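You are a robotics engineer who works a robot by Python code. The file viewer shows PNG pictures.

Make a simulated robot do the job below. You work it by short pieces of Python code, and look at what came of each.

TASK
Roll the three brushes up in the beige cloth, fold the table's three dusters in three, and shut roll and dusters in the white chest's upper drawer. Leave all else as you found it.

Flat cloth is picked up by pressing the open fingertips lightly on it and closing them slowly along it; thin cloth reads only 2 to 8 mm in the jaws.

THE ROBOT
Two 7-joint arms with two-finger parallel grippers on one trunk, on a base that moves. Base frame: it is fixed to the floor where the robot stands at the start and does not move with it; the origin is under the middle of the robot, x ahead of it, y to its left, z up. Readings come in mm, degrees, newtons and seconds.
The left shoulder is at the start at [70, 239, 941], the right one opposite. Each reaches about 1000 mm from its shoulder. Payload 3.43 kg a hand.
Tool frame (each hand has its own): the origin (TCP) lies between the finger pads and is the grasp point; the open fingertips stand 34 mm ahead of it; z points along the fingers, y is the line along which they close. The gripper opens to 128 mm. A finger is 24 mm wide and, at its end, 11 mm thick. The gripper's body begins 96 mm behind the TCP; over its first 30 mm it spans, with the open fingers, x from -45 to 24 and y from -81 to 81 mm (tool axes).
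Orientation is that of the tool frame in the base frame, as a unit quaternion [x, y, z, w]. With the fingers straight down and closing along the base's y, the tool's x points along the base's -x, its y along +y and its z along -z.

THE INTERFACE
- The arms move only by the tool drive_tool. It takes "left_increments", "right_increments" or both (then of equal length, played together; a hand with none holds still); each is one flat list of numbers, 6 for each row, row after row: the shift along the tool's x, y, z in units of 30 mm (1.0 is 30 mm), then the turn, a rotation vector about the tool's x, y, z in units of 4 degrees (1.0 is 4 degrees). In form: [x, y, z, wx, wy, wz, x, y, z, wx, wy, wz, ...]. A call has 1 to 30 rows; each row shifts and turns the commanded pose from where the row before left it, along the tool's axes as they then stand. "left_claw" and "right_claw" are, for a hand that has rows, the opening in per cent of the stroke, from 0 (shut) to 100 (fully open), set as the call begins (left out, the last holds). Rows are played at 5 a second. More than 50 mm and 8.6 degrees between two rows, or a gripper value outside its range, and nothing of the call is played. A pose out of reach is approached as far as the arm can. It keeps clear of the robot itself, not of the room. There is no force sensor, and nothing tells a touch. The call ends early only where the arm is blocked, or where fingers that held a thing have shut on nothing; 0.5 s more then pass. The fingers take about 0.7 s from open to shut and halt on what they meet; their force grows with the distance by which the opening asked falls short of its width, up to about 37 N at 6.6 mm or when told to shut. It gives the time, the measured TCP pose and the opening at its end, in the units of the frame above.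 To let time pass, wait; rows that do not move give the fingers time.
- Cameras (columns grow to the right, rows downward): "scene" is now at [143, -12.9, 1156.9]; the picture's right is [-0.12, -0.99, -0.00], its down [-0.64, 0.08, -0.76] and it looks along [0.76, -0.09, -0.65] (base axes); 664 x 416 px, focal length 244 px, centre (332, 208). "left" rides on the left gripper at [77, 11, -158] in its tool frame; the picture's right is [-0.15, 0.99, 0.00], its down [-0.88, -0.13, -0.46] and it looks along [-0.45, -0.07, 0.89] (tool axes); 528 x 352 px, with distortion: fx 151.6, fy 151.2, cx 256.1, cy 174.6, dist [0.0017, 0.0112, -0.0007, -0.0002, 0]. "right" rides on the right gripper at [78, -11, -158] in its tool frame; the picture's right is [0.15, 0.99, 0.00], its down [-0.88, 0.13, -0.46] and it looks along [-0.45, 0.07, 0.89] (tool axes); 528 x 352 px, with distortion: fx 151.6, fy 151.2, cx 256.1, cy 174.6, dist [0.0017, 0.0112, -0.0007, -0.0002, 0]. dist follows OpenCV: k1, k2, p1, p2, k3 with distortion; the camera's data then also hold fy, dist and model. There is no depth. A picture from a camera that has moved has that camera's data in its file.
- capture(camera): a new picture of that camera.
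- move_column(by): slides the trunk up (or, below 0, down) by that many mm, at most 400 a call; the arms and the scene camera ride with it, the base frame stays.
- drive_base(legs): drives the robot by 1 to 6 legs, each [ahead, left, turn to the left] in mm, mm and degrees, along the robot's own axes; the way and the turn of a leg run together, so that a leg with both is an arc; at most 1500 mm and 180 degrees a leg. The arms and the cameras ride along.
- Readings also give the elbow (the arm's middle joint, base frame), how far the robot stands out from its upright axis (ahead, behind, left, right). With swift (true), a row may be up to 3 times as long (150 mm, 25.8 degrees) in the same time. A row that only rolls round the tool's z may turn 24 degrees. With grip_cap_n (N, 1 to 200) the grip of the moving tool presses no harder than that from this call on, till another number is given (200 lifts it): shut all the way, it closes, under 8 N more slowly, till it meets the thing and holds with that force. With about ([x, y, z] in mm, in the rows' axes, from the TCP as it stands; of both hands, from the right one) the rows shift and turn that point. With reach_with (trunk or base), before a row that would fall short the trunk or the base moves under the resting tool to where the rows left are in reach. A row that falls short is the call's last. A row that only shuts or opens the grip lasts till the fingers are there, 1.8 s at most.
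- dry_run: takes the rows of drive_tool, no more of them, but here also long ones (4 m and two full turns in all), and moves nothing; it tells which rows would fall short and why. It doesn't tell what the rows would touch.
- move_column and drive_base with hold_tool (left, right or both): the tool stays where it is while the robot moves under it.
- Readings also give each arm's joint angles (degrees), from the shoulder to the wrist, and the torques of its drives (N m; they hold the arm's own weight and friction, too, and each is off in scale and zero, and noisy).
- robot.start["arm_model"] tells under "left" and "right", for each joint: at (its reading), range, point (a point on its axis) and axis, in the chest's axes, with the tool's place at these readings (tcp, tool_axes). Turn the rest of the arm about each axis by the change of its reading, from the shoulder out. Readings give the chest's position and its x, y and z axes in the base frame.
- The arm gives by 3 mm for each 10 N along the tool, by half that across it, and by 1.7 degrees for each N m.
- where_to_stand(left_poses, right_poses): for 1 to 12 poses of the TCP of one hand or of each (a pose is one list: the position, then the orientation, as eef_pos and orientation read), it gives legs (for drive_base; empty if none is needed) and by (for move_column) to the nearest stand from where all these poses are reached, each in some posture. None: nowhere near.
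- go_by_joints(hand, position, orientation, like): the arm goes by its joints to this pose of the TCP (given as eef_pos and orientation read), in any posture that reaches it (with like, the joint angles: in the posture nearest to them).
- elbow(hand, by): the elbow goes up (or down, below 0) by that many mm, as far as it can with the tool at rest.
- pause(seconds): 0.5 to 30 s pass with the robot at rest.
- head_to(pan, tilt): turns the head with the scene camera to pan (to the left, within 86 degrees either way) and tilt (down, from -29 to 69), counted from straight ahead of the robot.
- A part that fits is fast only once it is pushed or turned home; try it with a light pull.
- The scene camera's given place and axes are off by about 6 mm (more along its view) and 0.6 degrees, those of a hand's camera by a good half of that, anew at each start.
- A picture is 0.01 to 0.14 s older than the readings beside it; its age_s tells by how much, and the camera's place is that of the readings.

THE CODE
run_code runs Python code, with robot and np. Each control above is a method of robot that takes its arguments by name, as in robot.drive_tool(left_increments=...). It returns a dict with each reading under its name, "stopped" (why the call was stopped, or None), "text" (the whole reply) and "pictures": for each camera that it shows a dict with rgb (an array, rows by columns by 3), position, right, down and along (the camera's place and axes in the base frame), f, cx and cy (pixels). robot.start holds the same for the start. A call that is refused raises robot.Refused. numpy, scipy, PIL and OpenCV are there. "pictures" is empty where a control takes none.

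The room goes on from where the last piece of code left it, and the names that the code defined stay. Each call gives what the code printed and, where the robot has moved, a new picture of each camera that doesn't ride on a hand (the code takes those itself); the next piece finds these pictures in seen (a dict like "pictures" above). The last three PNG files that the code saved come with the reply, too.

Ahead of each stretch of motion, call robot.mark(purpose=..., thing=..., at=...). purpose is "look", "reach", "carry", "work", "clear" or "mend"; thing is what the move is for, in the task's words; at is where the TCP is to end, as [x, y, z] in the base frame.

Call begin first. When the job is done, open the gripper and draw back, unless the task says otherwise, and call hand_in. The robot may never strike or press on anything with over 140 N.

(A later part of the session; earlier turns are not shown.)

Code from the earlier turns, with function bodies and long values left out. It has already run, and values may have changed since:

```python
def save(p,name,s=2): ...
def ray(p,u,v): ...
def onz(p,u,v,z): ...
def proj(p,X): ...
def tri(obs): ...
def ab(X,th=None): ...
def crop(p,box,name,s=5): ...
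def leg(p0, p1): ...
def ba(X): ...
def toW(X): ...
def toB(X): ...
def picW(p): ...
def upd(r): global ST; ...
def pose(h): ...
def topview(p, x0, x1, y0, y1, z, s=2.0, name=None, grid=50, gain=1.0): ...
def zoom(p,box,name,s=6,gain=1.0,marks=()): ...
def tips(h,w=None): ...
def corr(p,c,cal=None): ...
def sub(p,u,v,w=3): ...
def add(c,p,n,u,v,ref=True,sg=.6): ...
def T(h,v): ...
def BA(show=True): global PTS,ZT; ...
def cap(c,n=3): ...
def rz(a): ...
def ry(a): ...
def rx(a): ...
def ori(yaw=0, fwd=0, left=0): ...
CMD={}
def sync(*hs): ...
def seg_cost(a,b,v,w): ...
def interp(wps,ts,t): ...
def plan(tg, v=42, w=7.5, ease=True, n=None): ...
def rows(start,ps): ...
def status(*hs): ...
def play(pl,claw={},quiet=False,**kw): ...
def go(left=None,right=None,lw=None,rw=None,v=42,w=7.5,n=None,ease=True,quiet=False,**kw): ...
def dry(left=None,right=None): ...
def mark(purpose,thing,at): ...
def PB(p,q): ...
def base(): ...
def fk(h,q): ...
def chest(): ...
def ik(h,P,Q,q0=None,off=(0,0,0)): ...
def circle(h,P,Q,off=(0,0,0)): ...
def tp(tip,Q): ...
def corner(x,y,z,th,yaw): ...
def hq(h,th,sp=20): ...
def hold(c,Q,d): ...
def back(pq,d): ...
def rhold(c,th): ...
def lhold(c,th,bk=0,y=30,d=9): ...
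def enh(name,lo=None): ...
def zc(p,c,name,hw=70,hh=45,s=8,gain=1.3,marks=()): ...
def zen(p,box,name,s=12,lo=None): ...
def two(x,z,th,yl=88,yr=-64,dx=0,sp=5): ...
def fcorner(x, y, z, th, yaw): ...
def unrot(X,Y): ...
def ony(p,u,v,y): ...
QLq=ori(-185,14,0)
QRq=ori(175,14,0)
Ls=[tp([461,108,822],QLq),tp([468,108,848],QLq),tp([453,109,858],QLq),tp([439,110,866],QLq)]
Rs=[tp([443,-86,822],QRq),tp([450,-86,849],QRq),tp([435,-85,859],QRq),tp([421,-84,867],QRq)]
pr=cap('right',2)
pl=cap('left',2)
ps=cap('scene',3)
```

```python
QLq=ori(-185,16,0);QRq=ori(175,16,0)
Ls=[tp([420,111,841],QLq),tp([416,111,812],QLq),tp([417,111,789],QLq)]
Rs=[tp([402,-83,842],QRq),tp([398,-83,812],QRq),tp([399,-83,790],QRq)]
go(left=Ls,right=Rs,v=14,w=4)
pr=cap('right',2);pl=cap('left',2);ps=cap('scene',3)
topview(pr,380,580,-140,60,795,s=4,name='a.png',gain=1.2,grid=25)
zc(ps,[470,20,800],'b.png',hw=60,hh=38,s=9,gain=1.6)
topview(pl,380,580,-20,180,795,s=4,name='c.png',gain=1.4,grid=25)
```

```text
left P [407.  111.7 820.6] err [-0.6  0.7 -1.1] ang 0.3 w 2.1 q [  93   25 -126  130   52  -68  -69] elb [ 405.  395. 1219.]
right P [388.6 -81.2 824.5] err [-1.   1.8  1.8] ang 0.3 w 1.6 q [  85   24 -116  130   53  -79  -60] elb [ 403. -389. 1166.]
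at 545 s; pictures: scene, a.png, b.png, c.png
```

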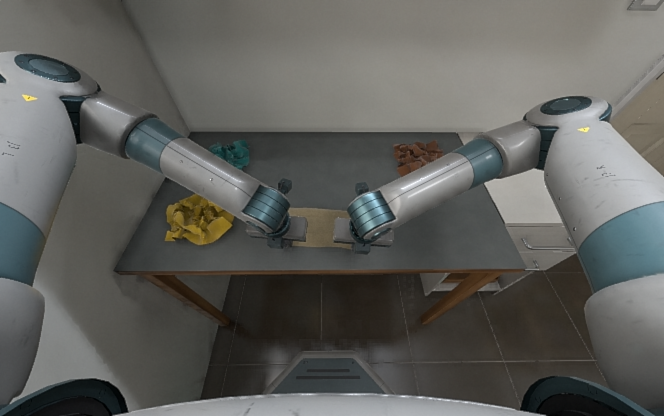

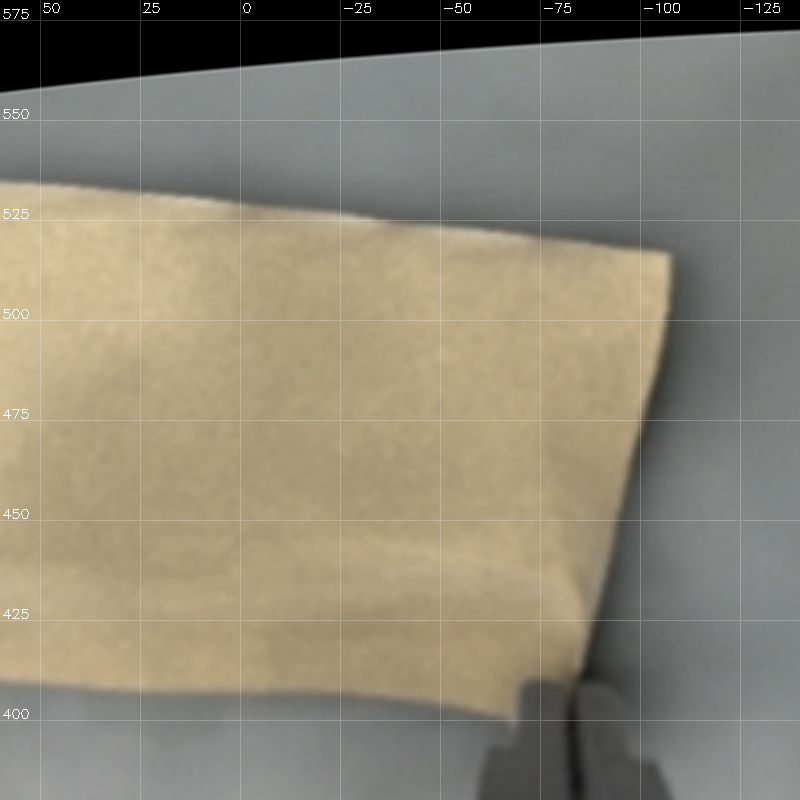

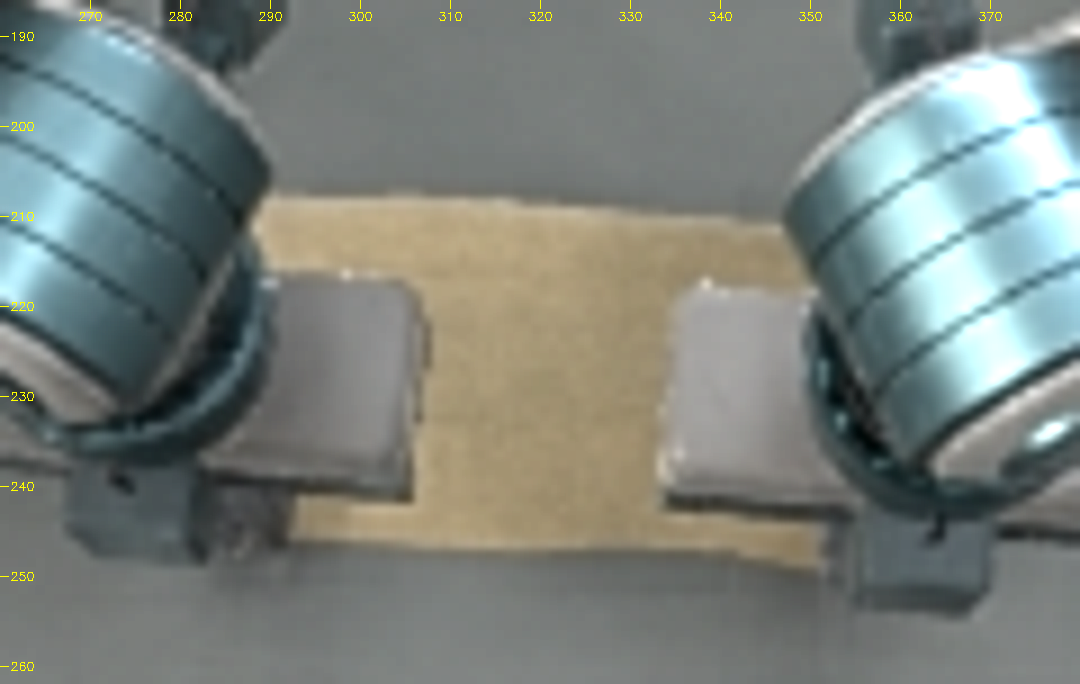

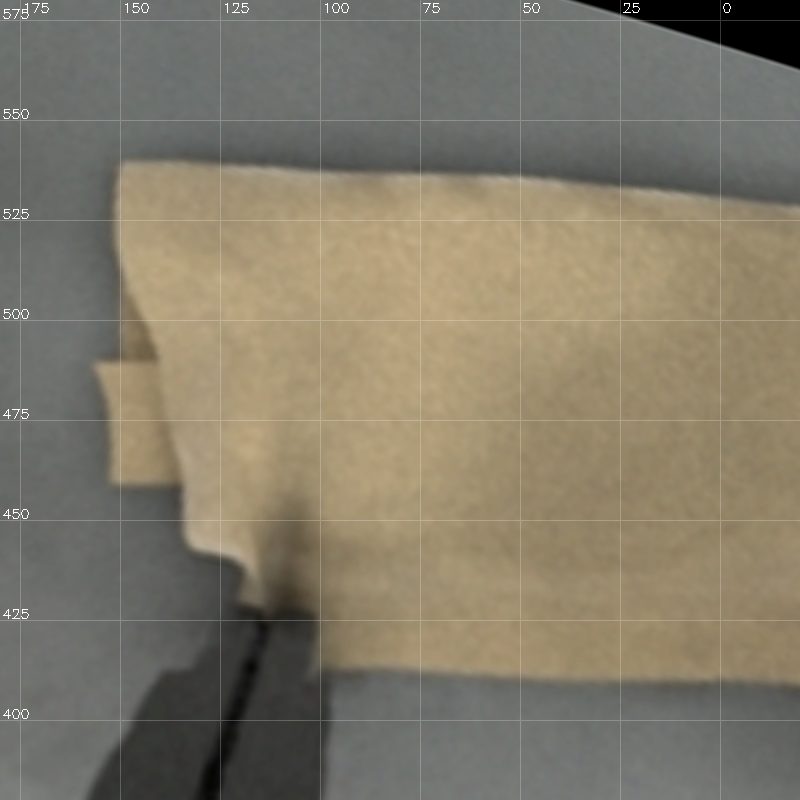

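```python
mark('mend','beige cloth, outer flap',[620,-8,824])
pts=[(410,830,14),(425,872,10),(500,912,2),(578,895,-6),(630,838,-12),(626,808,-12),(616,790,-10)]
Rs=[tp([x,-83-.105*(x-399),z],ori(175,t,0)) for x,z,t in pts]
Ls=[tp([x+19,109-.105*(x-399),z],ori(-185,t,0)) for x,z,t in pts]
go(left=Ls,right=Rs,v=26,w=5)
pr=cap('right',2);pl=cap('left',2);ps=cap('scene',3)
topview(ps,420,700,-150,190,790,s=3,name='b.png',gain=1.4)
zc(pr,[600,-100,790],'a.png',hw=85,hh=60,s=6)
zc(pl,[620,90,790],'c.png',hw=85,hh=60,s=6,gain=1.5)
```

```text
left P [640.2  86.7 822.8] err [-0.7  0.5 -0.7] ang 0.2 w 2.1 q [  87   11 -115   57  109  -74 -142] elb [ 432.  285. 1183.]
right P [ 621.  -104.5  826.3] err [-0.9  1.3  2.8] ang 0.0 w 1.6 q [  84   15 -106   64  100  -78 -128] elb [ 422. -324. 1166.]
at 549 s; pictures: scene, b.png, a.png, c.png
```

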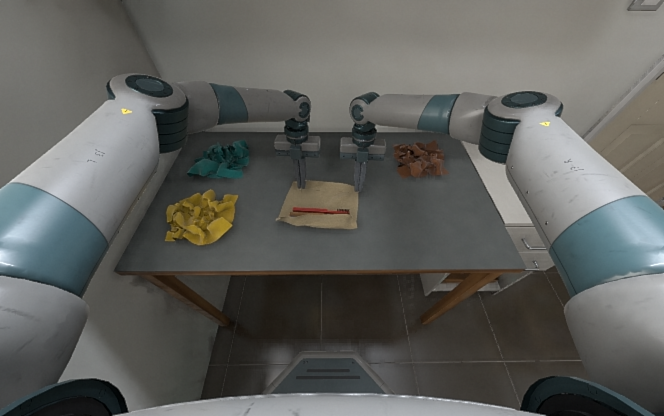

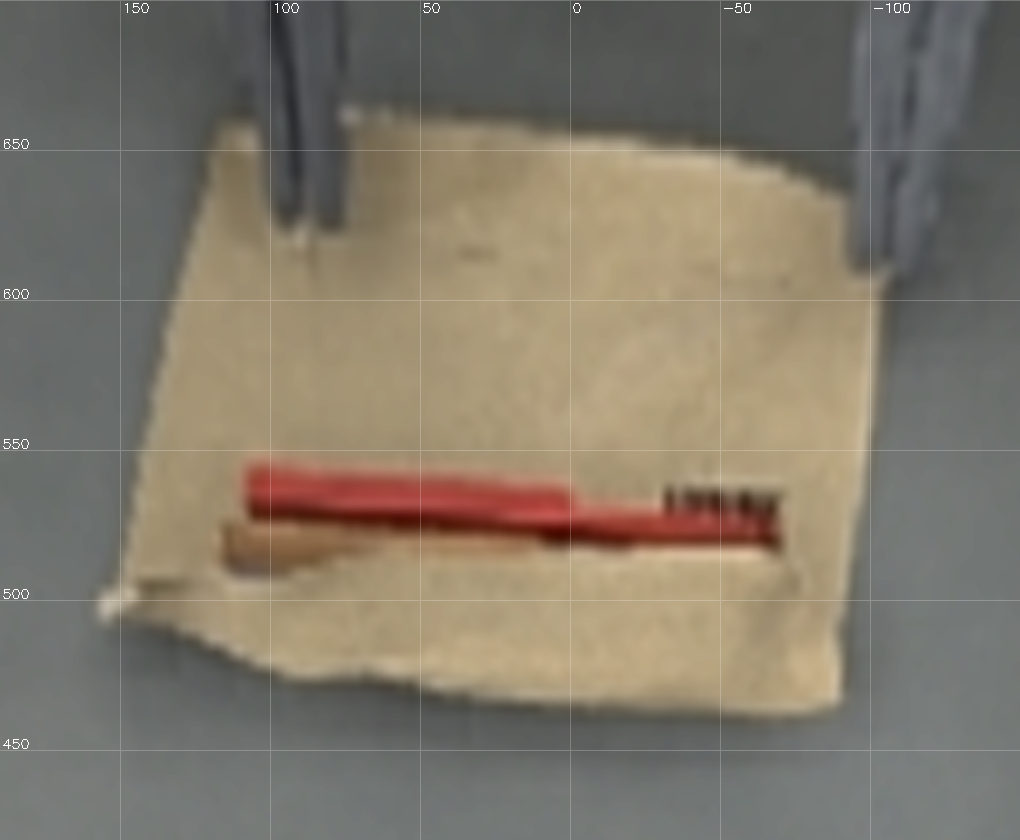

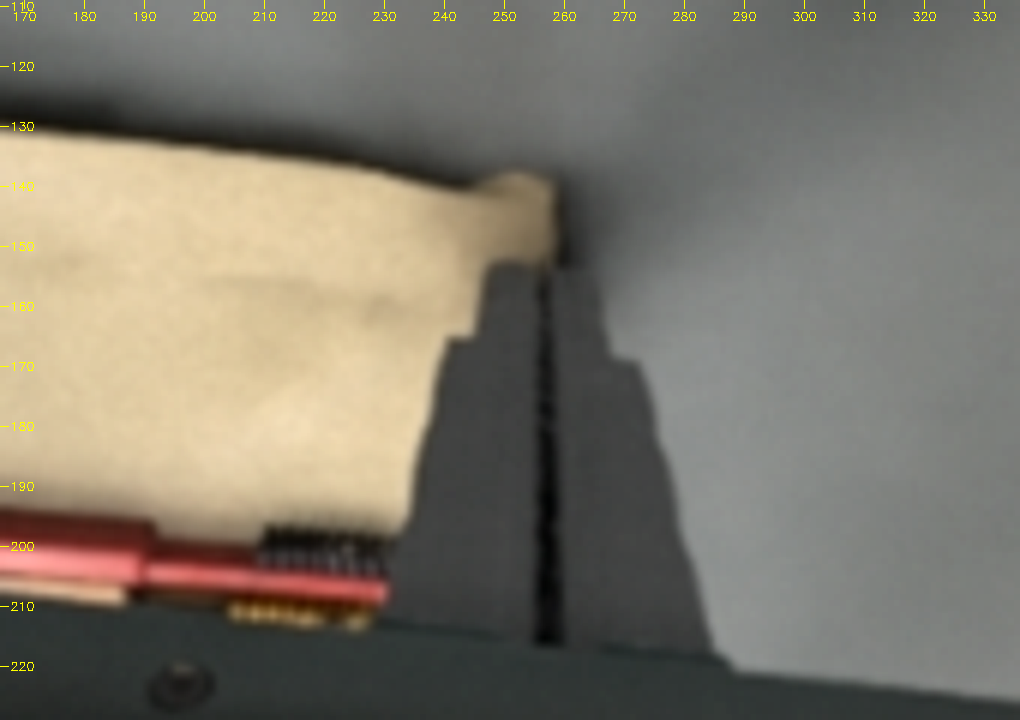

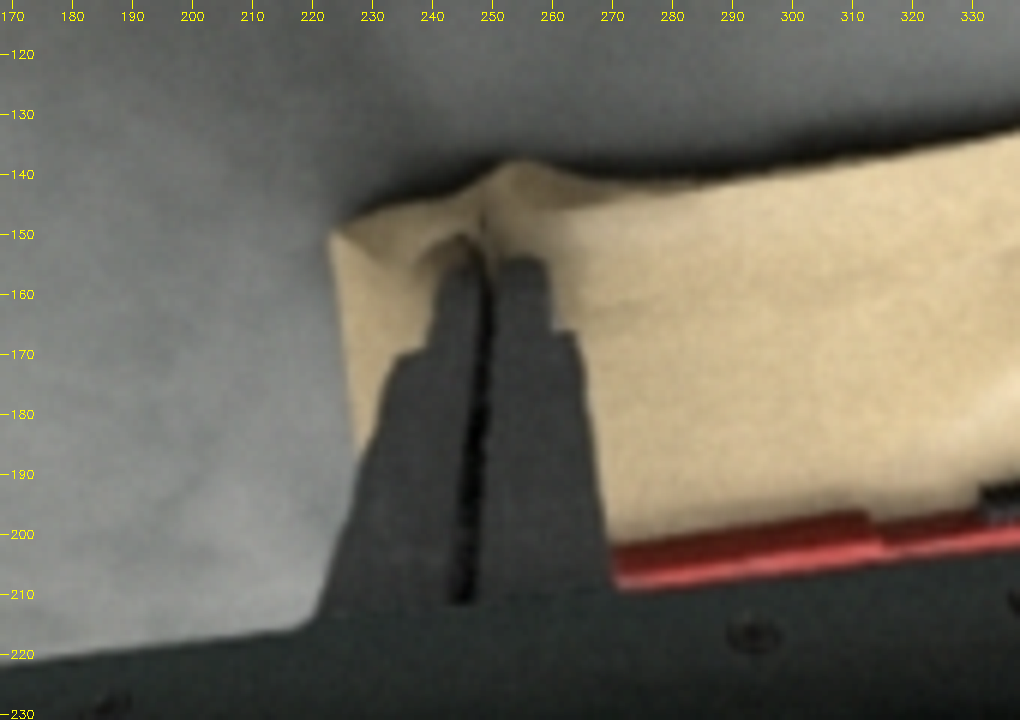

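```python
status()
ps=cap('scene',4)
zc(ps,[530,20,790],'a.png',hw=55,hh=35,s=10,gain=1.5)
topview(ps,420,700,-150,190,797,s=3,name='b.png',gain=1.4)
```

```text
left P [640.2  86.7 822.8] err [-0.7  0.5 -0.7] ang 0.2 w 2.1 q [  87   11 -115   57  109  -74 -142] elb [ 432.  285. 1183.]
right P [ 621.  -104.5  826.3] err [-0.9  1.3  2.8] ang 0.0 w 1.6 q [  84   15 -106   64  100  -78 -128] elb [ 422. -324. 1166.]
at 549 s; pictures: a.png, b.png
```

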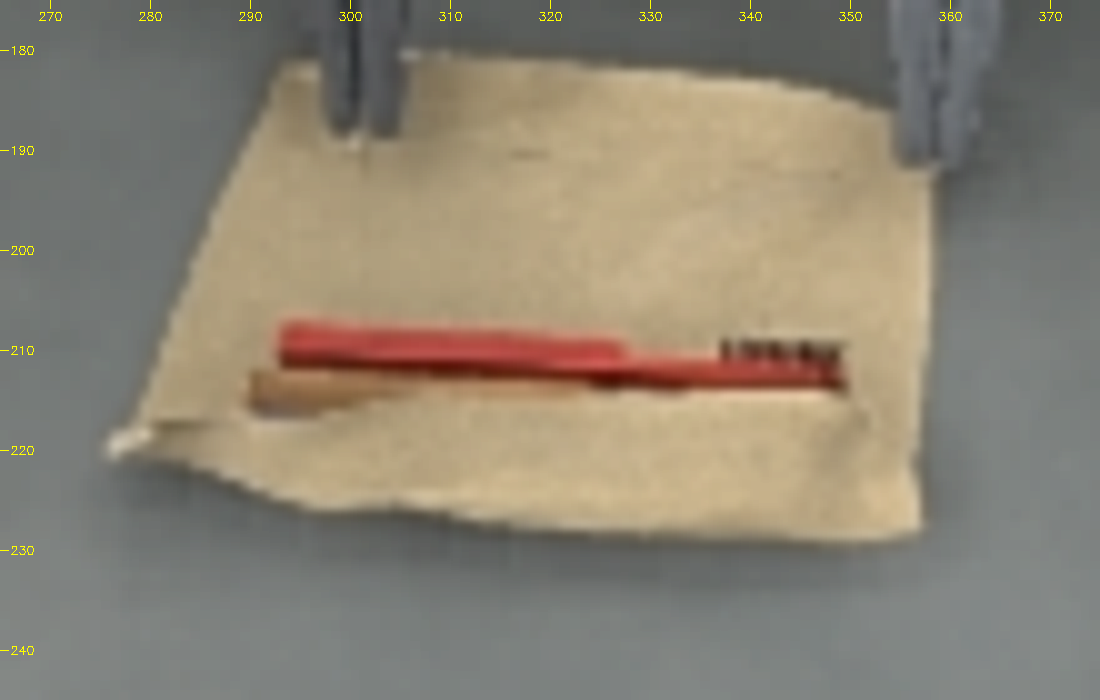

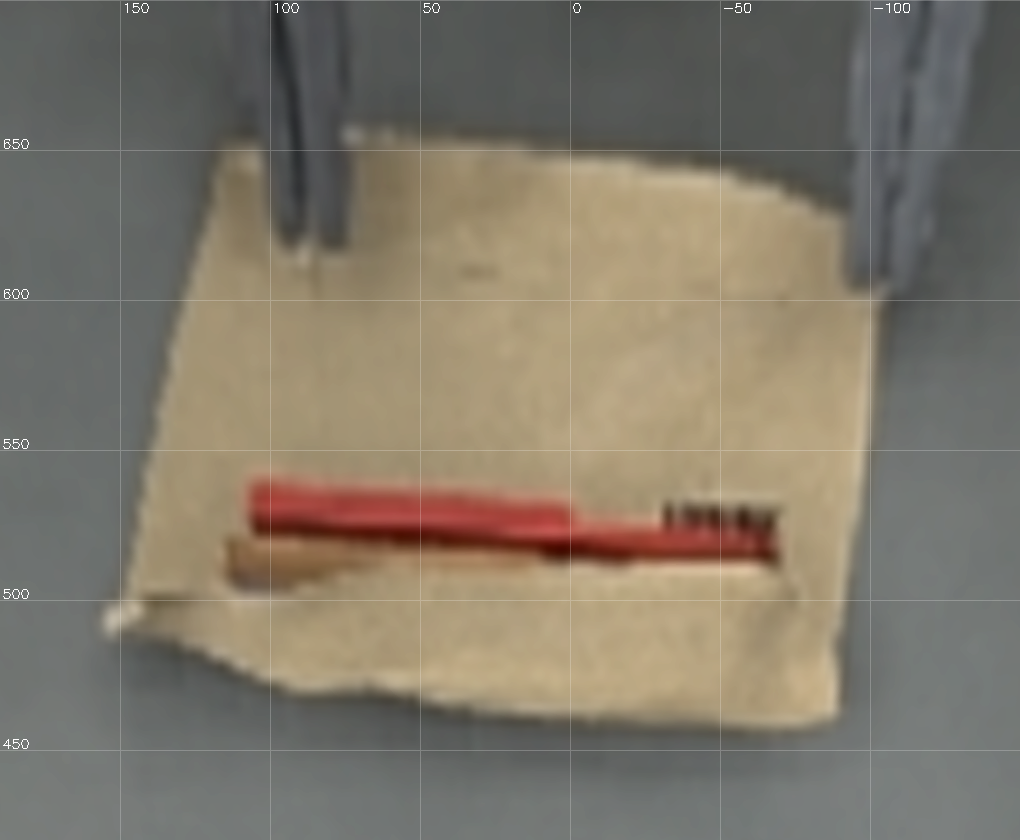

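```python
go(left=[CMD['left']],right=[CMD['right']],lw=26,rw=26,n=1,quiet=True)
mark('reach','beige cloth, inner flap corners',[492,25,860])
Ls=[tp([637,87,815],ori(-185,-8,0)),tp([570,108,838],ori(-140,0,0)),tp([496,126,830],ori(-96,4,0))]
Rs=[tp([618,-106,815],ori(175,-8,0)),tp([555,-92,838],ori(130,0,0)),tp([490,-76,830],ori(86,4,0))]
go(left=Ls,right=Rs,v=30,w=8)
pr=cap('right',2);pl=cap('left',2);ps=cap('scene',3)
topview(ps,420,700,-150,190,790,s=3,name='b.png',gain=1.4)
zc(pr,[490,-70,795],'a.png',hw=70,hh=50,s=7)
zc(pl,[490,120,795],'c.png',hw=70,hh=50,s=7,gain=1.5)
```

```text
left P [493.4 127.1 863.2] err [-0.2  1.1 -0.7] ang 0.4 w 26.1 q [ 102   27 -125  112   85  -58  -12] elb [ 395.  408. 1274.]
right P [486.9 -74.2 864.3] err [-0.7  1.8  0.4] ang 0.3 w 25.6 q [  92   24 -111  109   81  -70    1] elb [ 407. -387. 1216.]
at 554 s; pictures: scene, b.png, a.png, c.png
```

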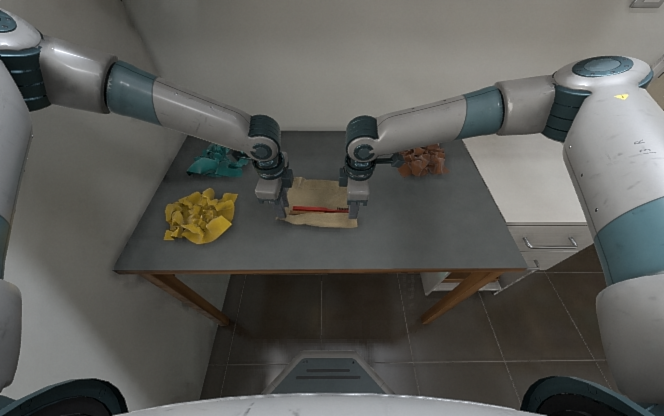

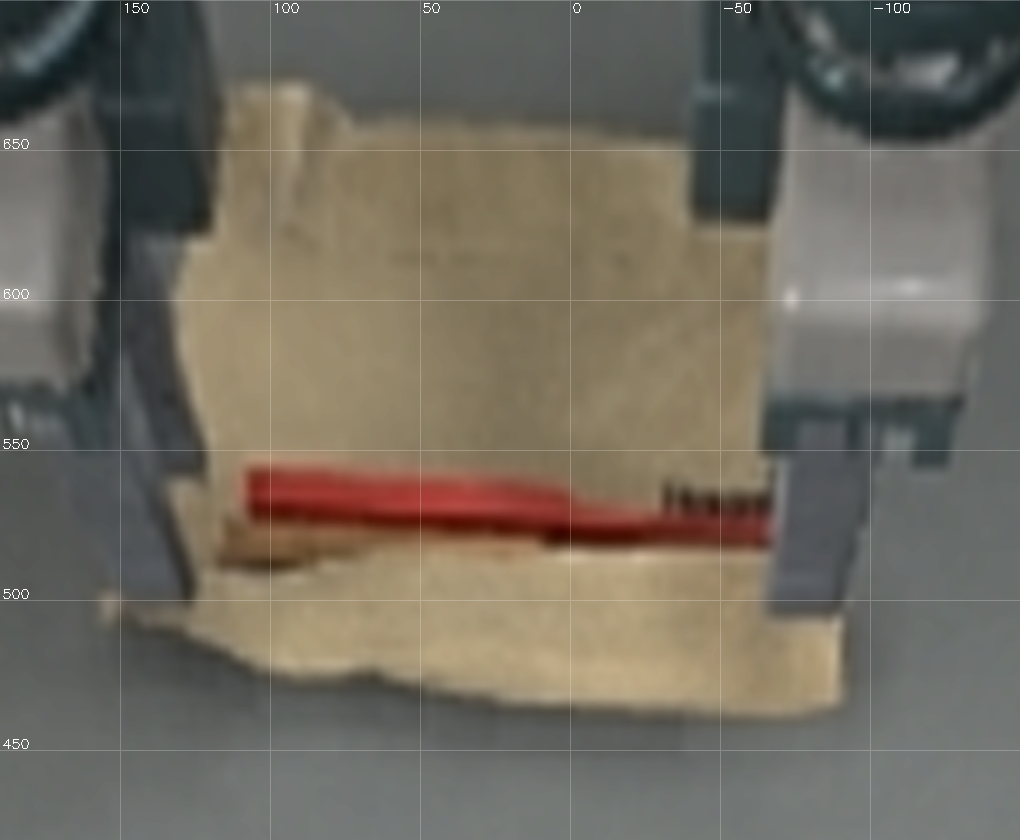

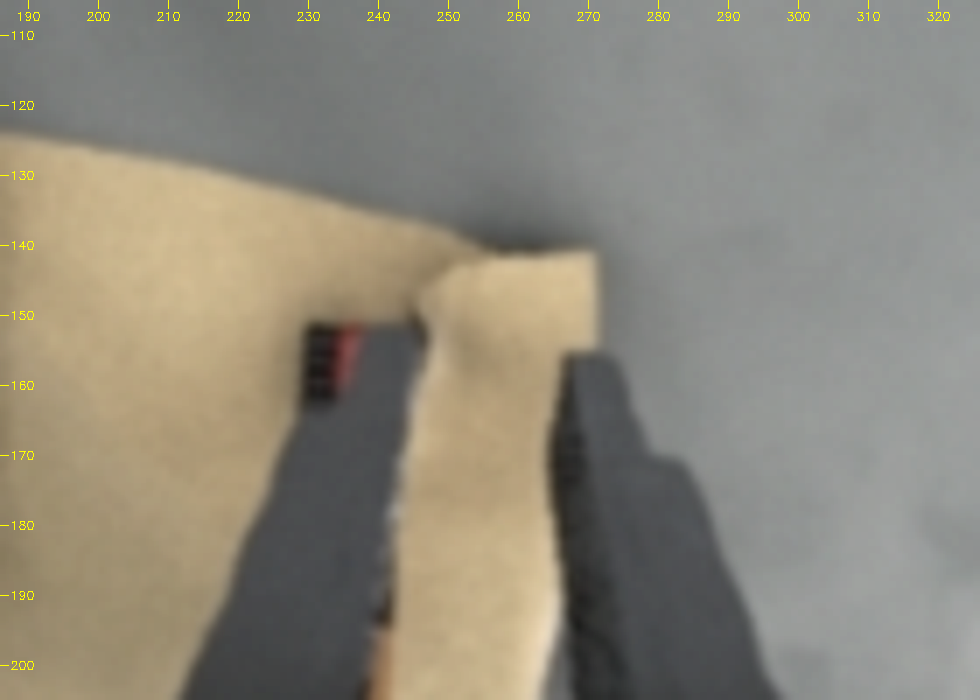

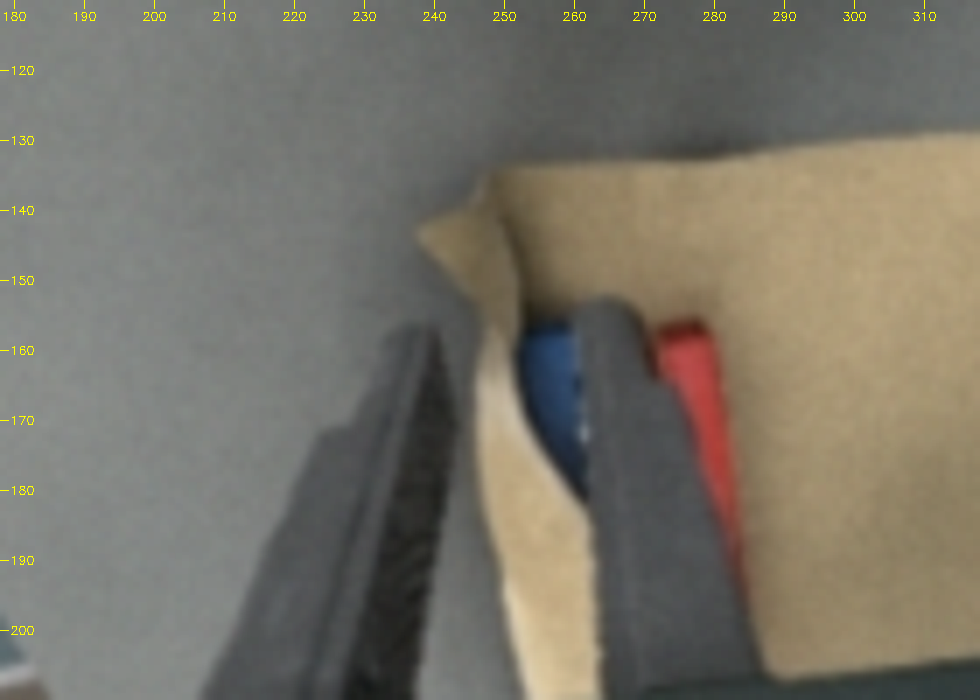

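```python
print('L corner',tri([(pl,238,143),(ps,*proj(ps,[496,157,790]))]))
for z in (785,795,805,815):
    print(z,'L tip',onz(pl,238,143,z).round(0),'L foot',onz(pl,248,134.5,z).round(0),'L edge',onz(pl,248.5,158,z).round(0),'blue end',onz(pl,256,156.5,z).round(0),'red end',onz(pl,276,157,z).round(0),'| R fold',onz(pr,271,141,z).round(0),'R cor',onz(pr,246,148,z).round(0),'R side',onz(pr,256,141.5,z).round(0),'red head',onz(pr,236,151,z).round(0))
topview(pr,440,580,-130,10,798,s=6,name='a.png',gain=1.15,grid=20)
topview(pl,440,580,40,180,798,s=6,name='c.png',gain=1.5,grid=20)
```

```text
L corner (array([483.7, 153.3, 806.9]), [array([0.5, 0.5]), array([-0.3,  0.2])])
785 L tip [481. 149. 785.] L foot [500. 158. 785.] L edge [490. 120. 785.] blue end [503. 119. 785.] red end [535. 109. 785.] | R fold [470. -92. 785.] R cor [507. -78. 785.] R side [492. -89. 785.] red head [523. -71. 785.]
795 L tip [482. 151. 795.] L foot [500. 160. 795.] L edge [491. 124. 795.] blue end [503. 123. 795.] red end [534. 113. 795.] | R fold [470. -95. 795.] R cor [506. -81. 795.] R side [492. -92. 795.] red head [522. -75. 795.]
805 L tip [483. 154. 805.] L foot [500. 162. 805.] L edge [491. 127. 805.] blue end [503. 126. 805.] red end [533. 117. 805.] | R fold [471. -97. 805.] R cor [505. -84. 805.] R side [492. -95. 805.] red head [520. -78. 805.]
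815 L tip [484. 156. 815.] L foot [501. 164. 815.] L edge [492. 131. 815.] blue end [503. 130. 815.] red end [532. 121. 815.] | R fold [ 471. -100.  815.] R cor [504. -87. 815.] R side [491. -97. 815.] red head [518. -81. 815.]
at 554 s; pictures: a.png, c.png
```

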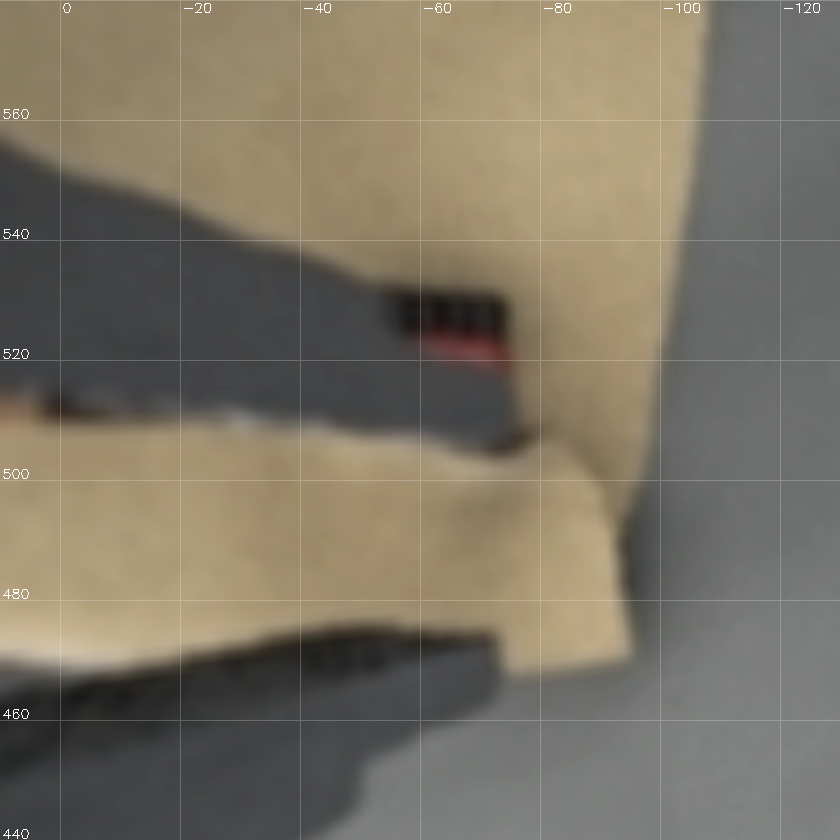

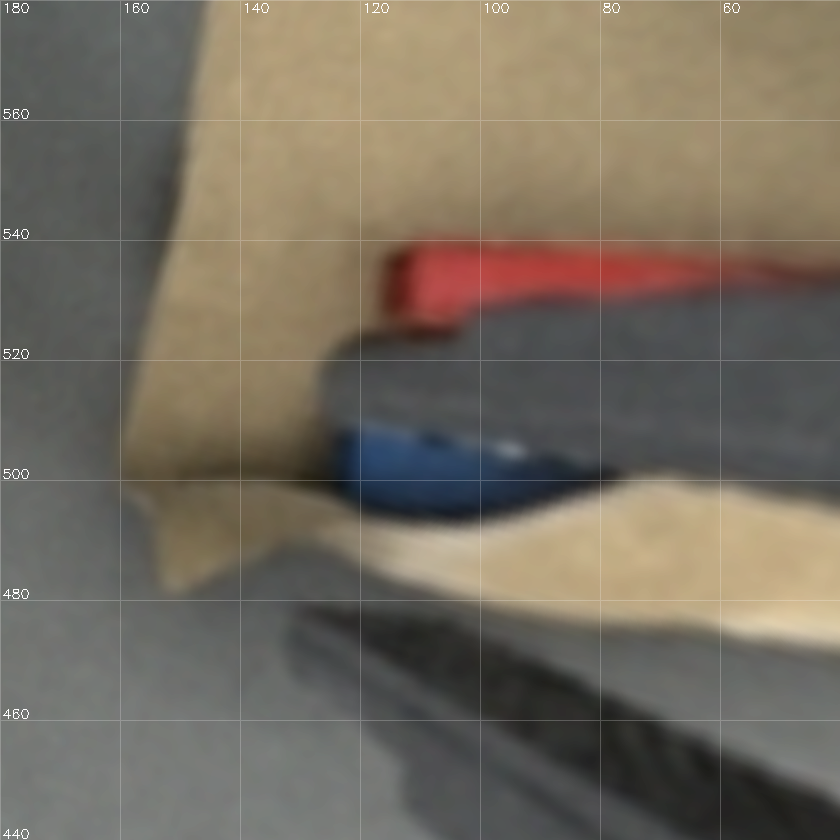

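```python
QLi=ori(-98,6,0);QRi=ori(86,-6,0)
go(left=[tp([492,143,822],QLi),tp([492,143,796],QLi)],right=[tp([496,-88,818],QRi),tp([496,-88,784.8],QRi)],lw=36,rw=32,v=16,w=5)
pr=cap('right',1);pl=cap('left',1)
zc(pr,[496,-85,790],'a.png',hw=60,hh=45,s=8)
zc(pl,[492,140,800],'c.png',hw=60,hh=45,s=8,gain=1.6)
```

```text
left P [488.3 143.  830.1] err [-0.2  0.   0.3] ang 0.1 w 36.1 q [  97   30 -124  113   76  -59  -11] elb [ 391.  426. 1241.]
right P [498.1 -85.8 818.9] err [-1.4  2.2  0.3] ang 0.2 w 31.6 q [  88   23 -111   97   91  -70  -13] elb [ 409. -381. 1182.]
at 556 s; pictures: scene, a.png, c.png
```

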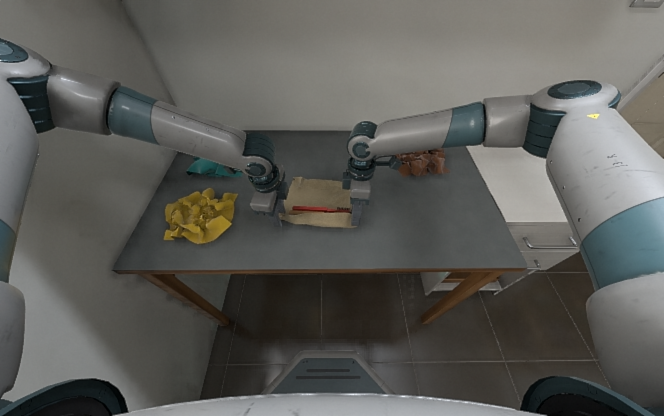

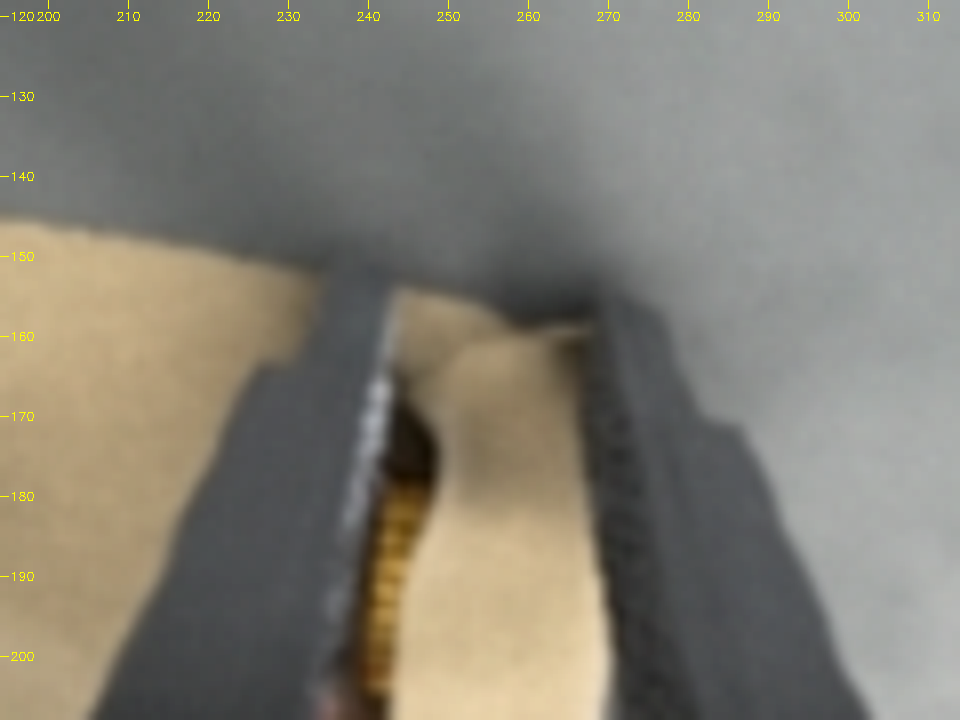

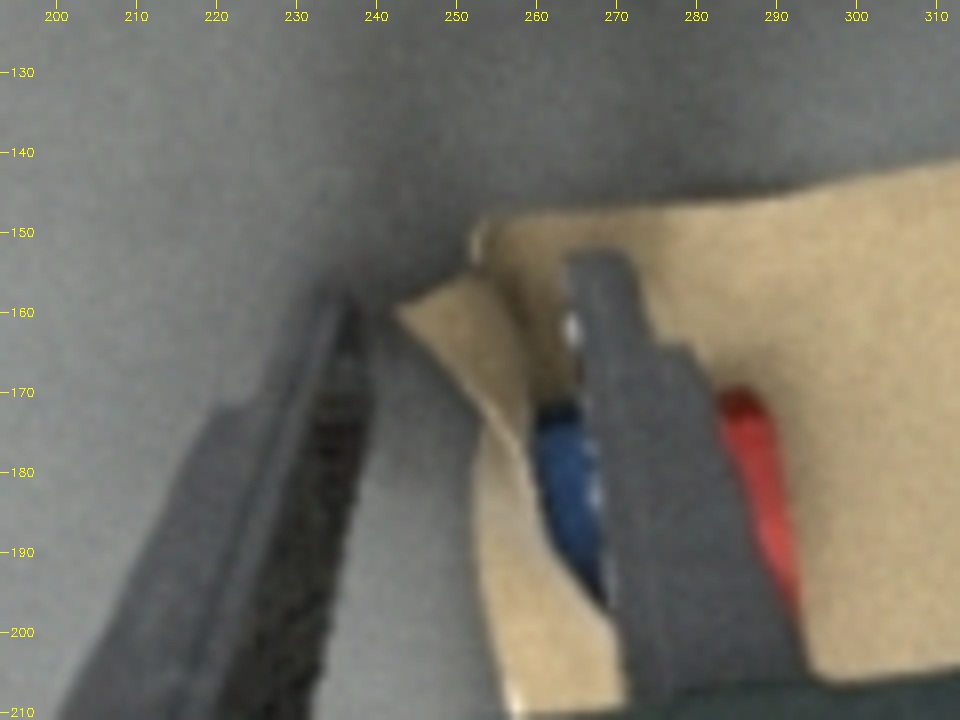

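```python
def gog(**k):
    try:return go(**k)
    except RuntimeError:
        print('(call ended early)')
gog(left=[tp([495,143,796],QLi)],right=[tp([495,-87,784.8],QRi)],lw=0,rw=0,n=4,grip_cap_n=20)
pr=cap('right',1);pl=cap('left',1)
zc(pr,[496,-85,790],'a.png',hw=60,hh=45,s=8)
zc(pl,[492,140,800],'c.png',hw=60,hh=45,s=8,gain=1.6)
```

```text
left P [491.  143.8 830.1] err [-0.4  0.8  0.3] ang 0.1 w 1.8 q [  97   30 -124  112   77  -59  -12] elb [ 391.  426. 1240.]
right P [497.9 -85.8 819.1] err [-0.6  1.2  0.5] ang 0.3 w 1.6 q [  88   23 -111   97   91  -70  -12] elb [ 409. -381. 1182.]
at 558 s; pictures: scene, a.png, c.png
```

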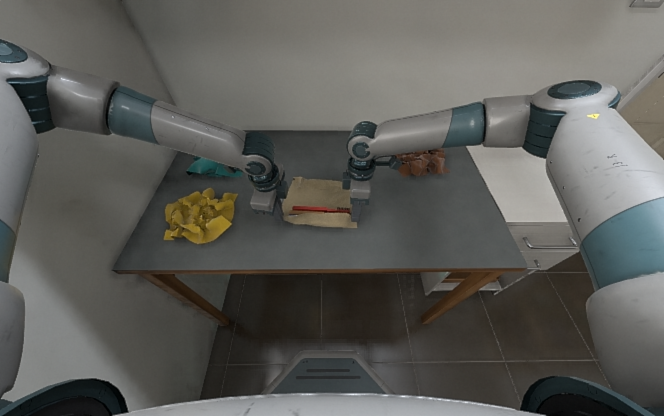

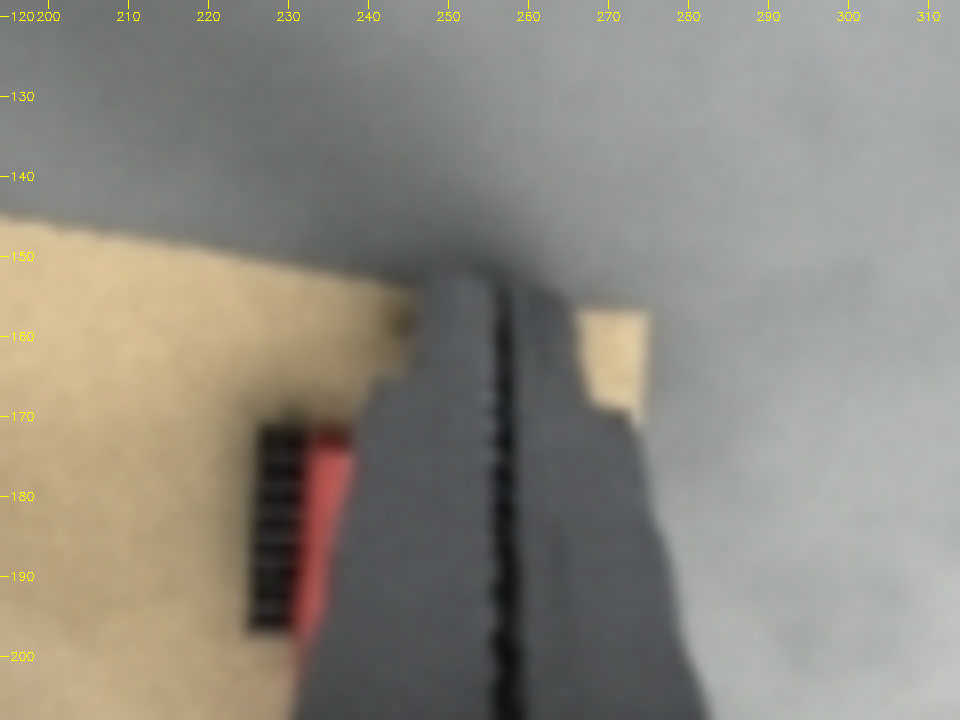

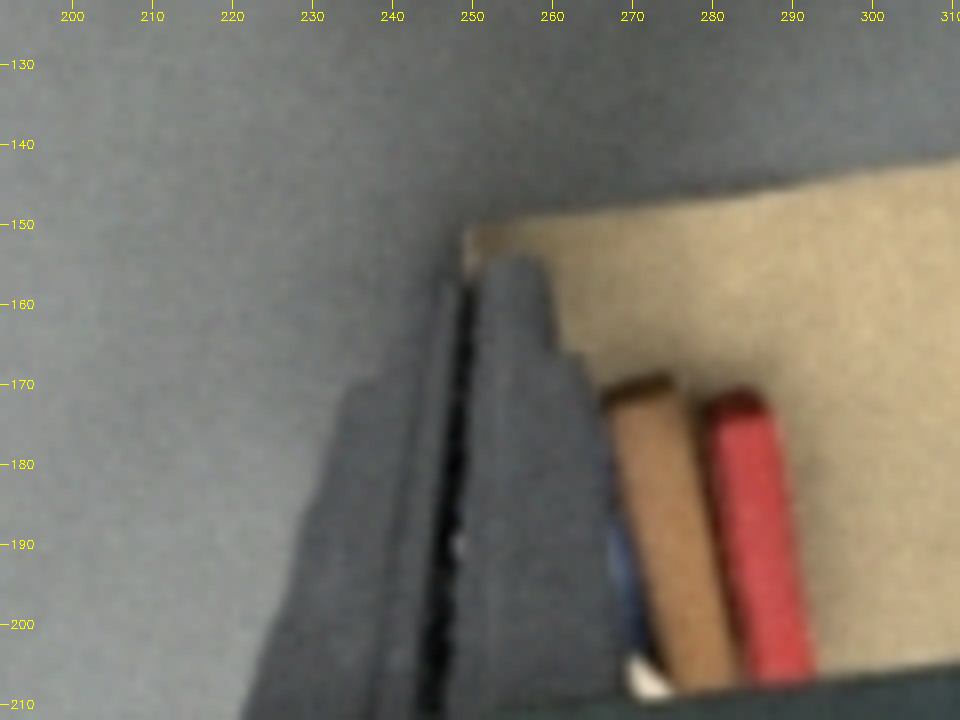

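```python
mark('work','roll brushes in beige cloth',[580,15,835])
Ls=[tp([505,141,808],ori(-98,2,0)),tp([530,137,813],ori(-99,-6,0)),tp([556,133,812],ori(-99,-14,0)),tp([578,129,808],ori(-99,-20,0))]
Rs=[tp([497,-88,806],ori(84,-6,0)),tp([513,-90,814],ori(82,-10,0)),tp([528,-93,813],ori(81,-15,0)),tp([541,-95,809],ori(81,-20,0))]
go(left=Ls,right=Rs,v=11,w=4)
pr=cap('right',2);pl=cap('left',2);ps=cap('scene',3)
topview(ps,420,720,-150,190,795,s=3,name='b.png',gain=1.4)
topview(pr,440,660,-140,40,795,s=4,name='a.png',gain=1.2,grid=25)
topview(pl,460,700,0,190,795,s=4,name='c.png',gain=1.5,grid=25)
```

```text
left P [589.7 129.1 839.7] err [ 0.1  0.1 -0.2] ang 0.2 w 1.8 q [  89   17 -115   65  115  -81  -57] elb [ 425.  331. 1193.]
right P [551.4 -93.6 841.8] err [-1.3  1.4  0.9] ang 0.4 w 1.6 q [  86   17 -106   73  108  -83  -29] elb [ 419. -341. 1171.]
at 561 s; pictures: scene, b.png, a.png, c.png
```

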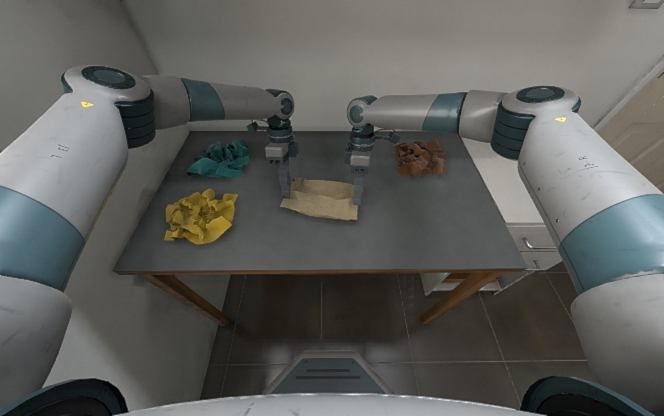

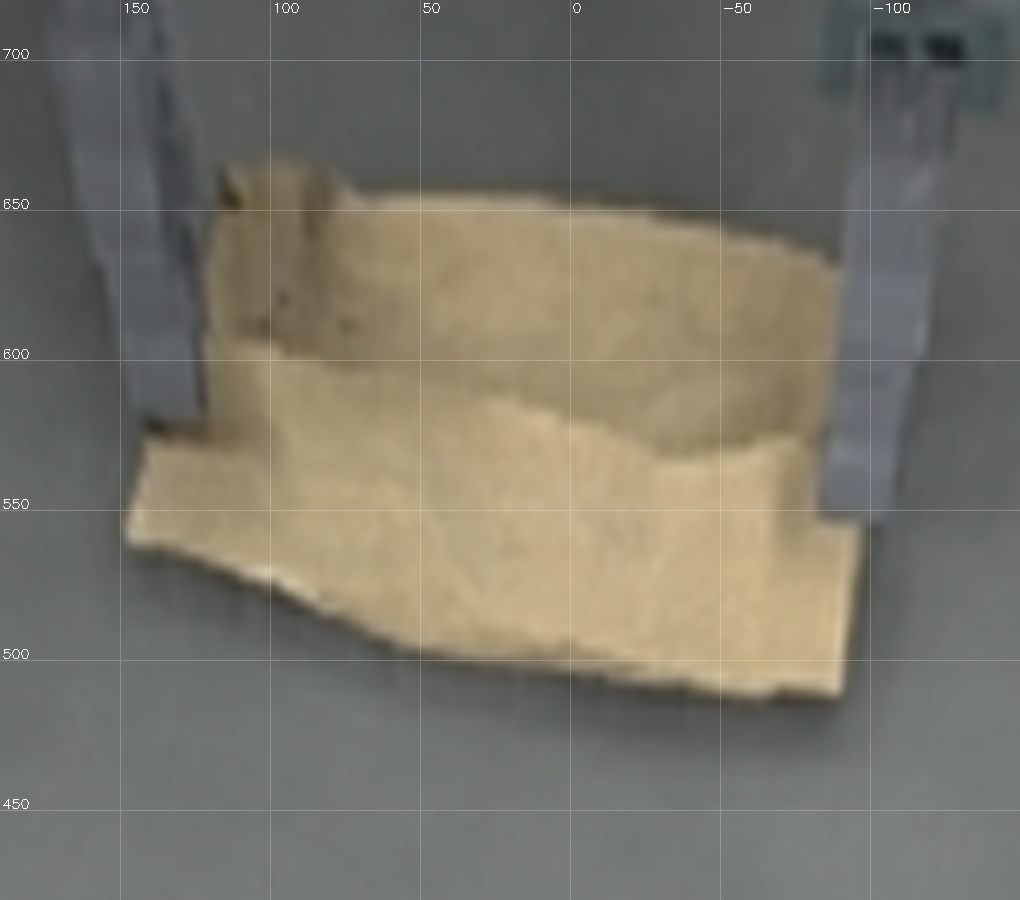

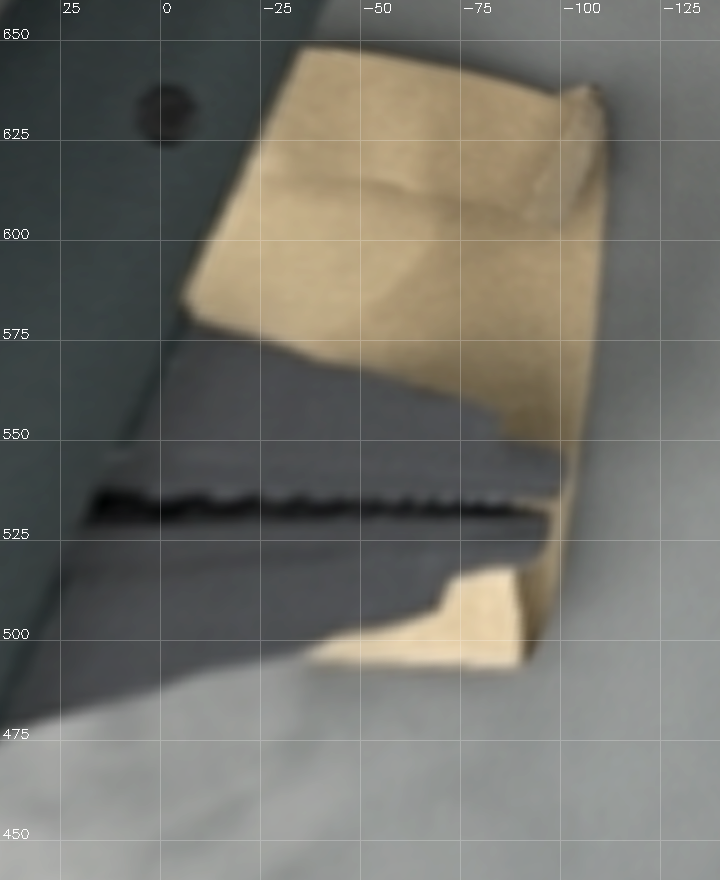

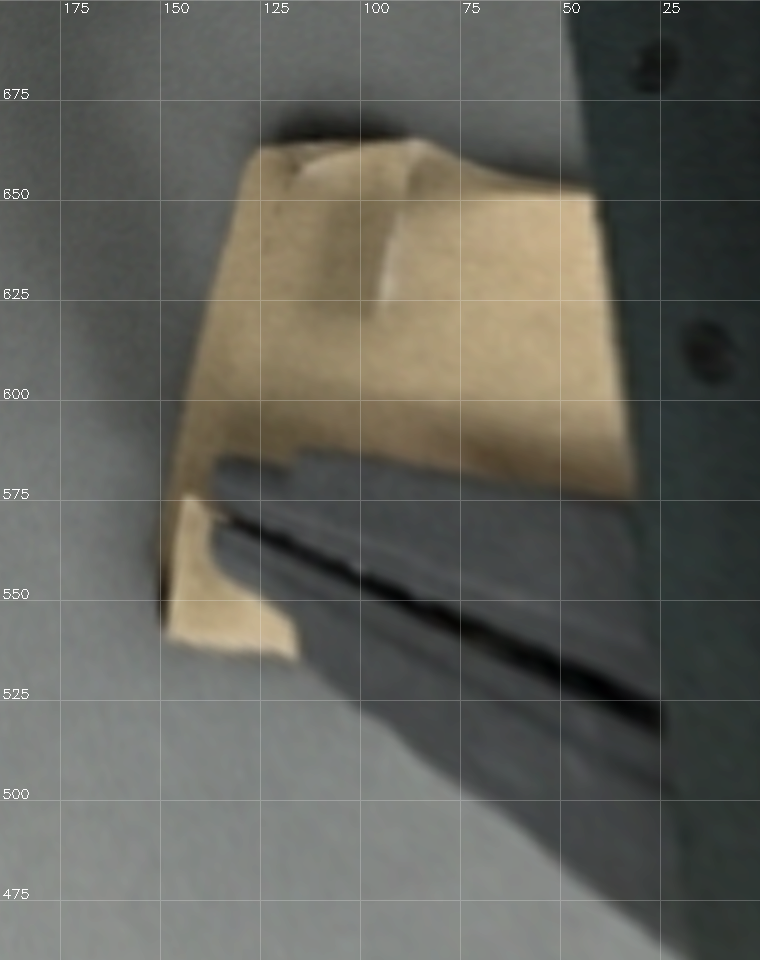

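```python
QLb=ori(-99,-25,0);QRb=ori(81,-25,0)
go(left=[tp([588,129,802],QLb),tp([589,129,795],QLb)],right=[tp([547,-97,803],QRb),tp([548,-97,796],QRb)],v=8,w=4)
go(left=[CMD['left']],right=[CMD['right']],lw=18,rw=18,n=1,quiet=True)
go(left=[tp([600,127,793],QLb),tp([611,125,797],QLb),tp([622,120,822],ori(-99,-18,0)),tp([636,110,832],ori(-99,-8,0))],right=[tp([560,-99,793],QRb),tp([572,-101,795],QRb),tp([590,-100,820],ori(81,-18,0)),tp([615,-96,830],ori(82,-6,0))],v=14,quiet=True)
pr=cap('right',2);pl=cap('left',2);ps=cap('scene',3)
topview(ps,420,720,-150,190,790,s=3,name='b.png',gain=1.4)
topview(pr,460,680,-140,40,788,s=4,name='a.png',gain=1.2,grid=25)
topview(pl,480,700,0,190,788,s=4,name='c.png',gain=1.5,grid=25)
```

```text
left P [603.7 128.6 826.2] err [ 0.3 -0.4  0.4] ang 0.1 w 1.8 q [  85   12 -114   51  118  -88  -65] elb [ 429.  296. 1165.]
right P [561.7 -95.9 827.1] err [-0.7  1.1  0.3] ang 0.6 w 1.6 q [  83   14 -106   62  110  -88  -35] elb [ 422. -317. 1151.]
at 565 s; pictures: scene, b.png, a.png, c.png
```

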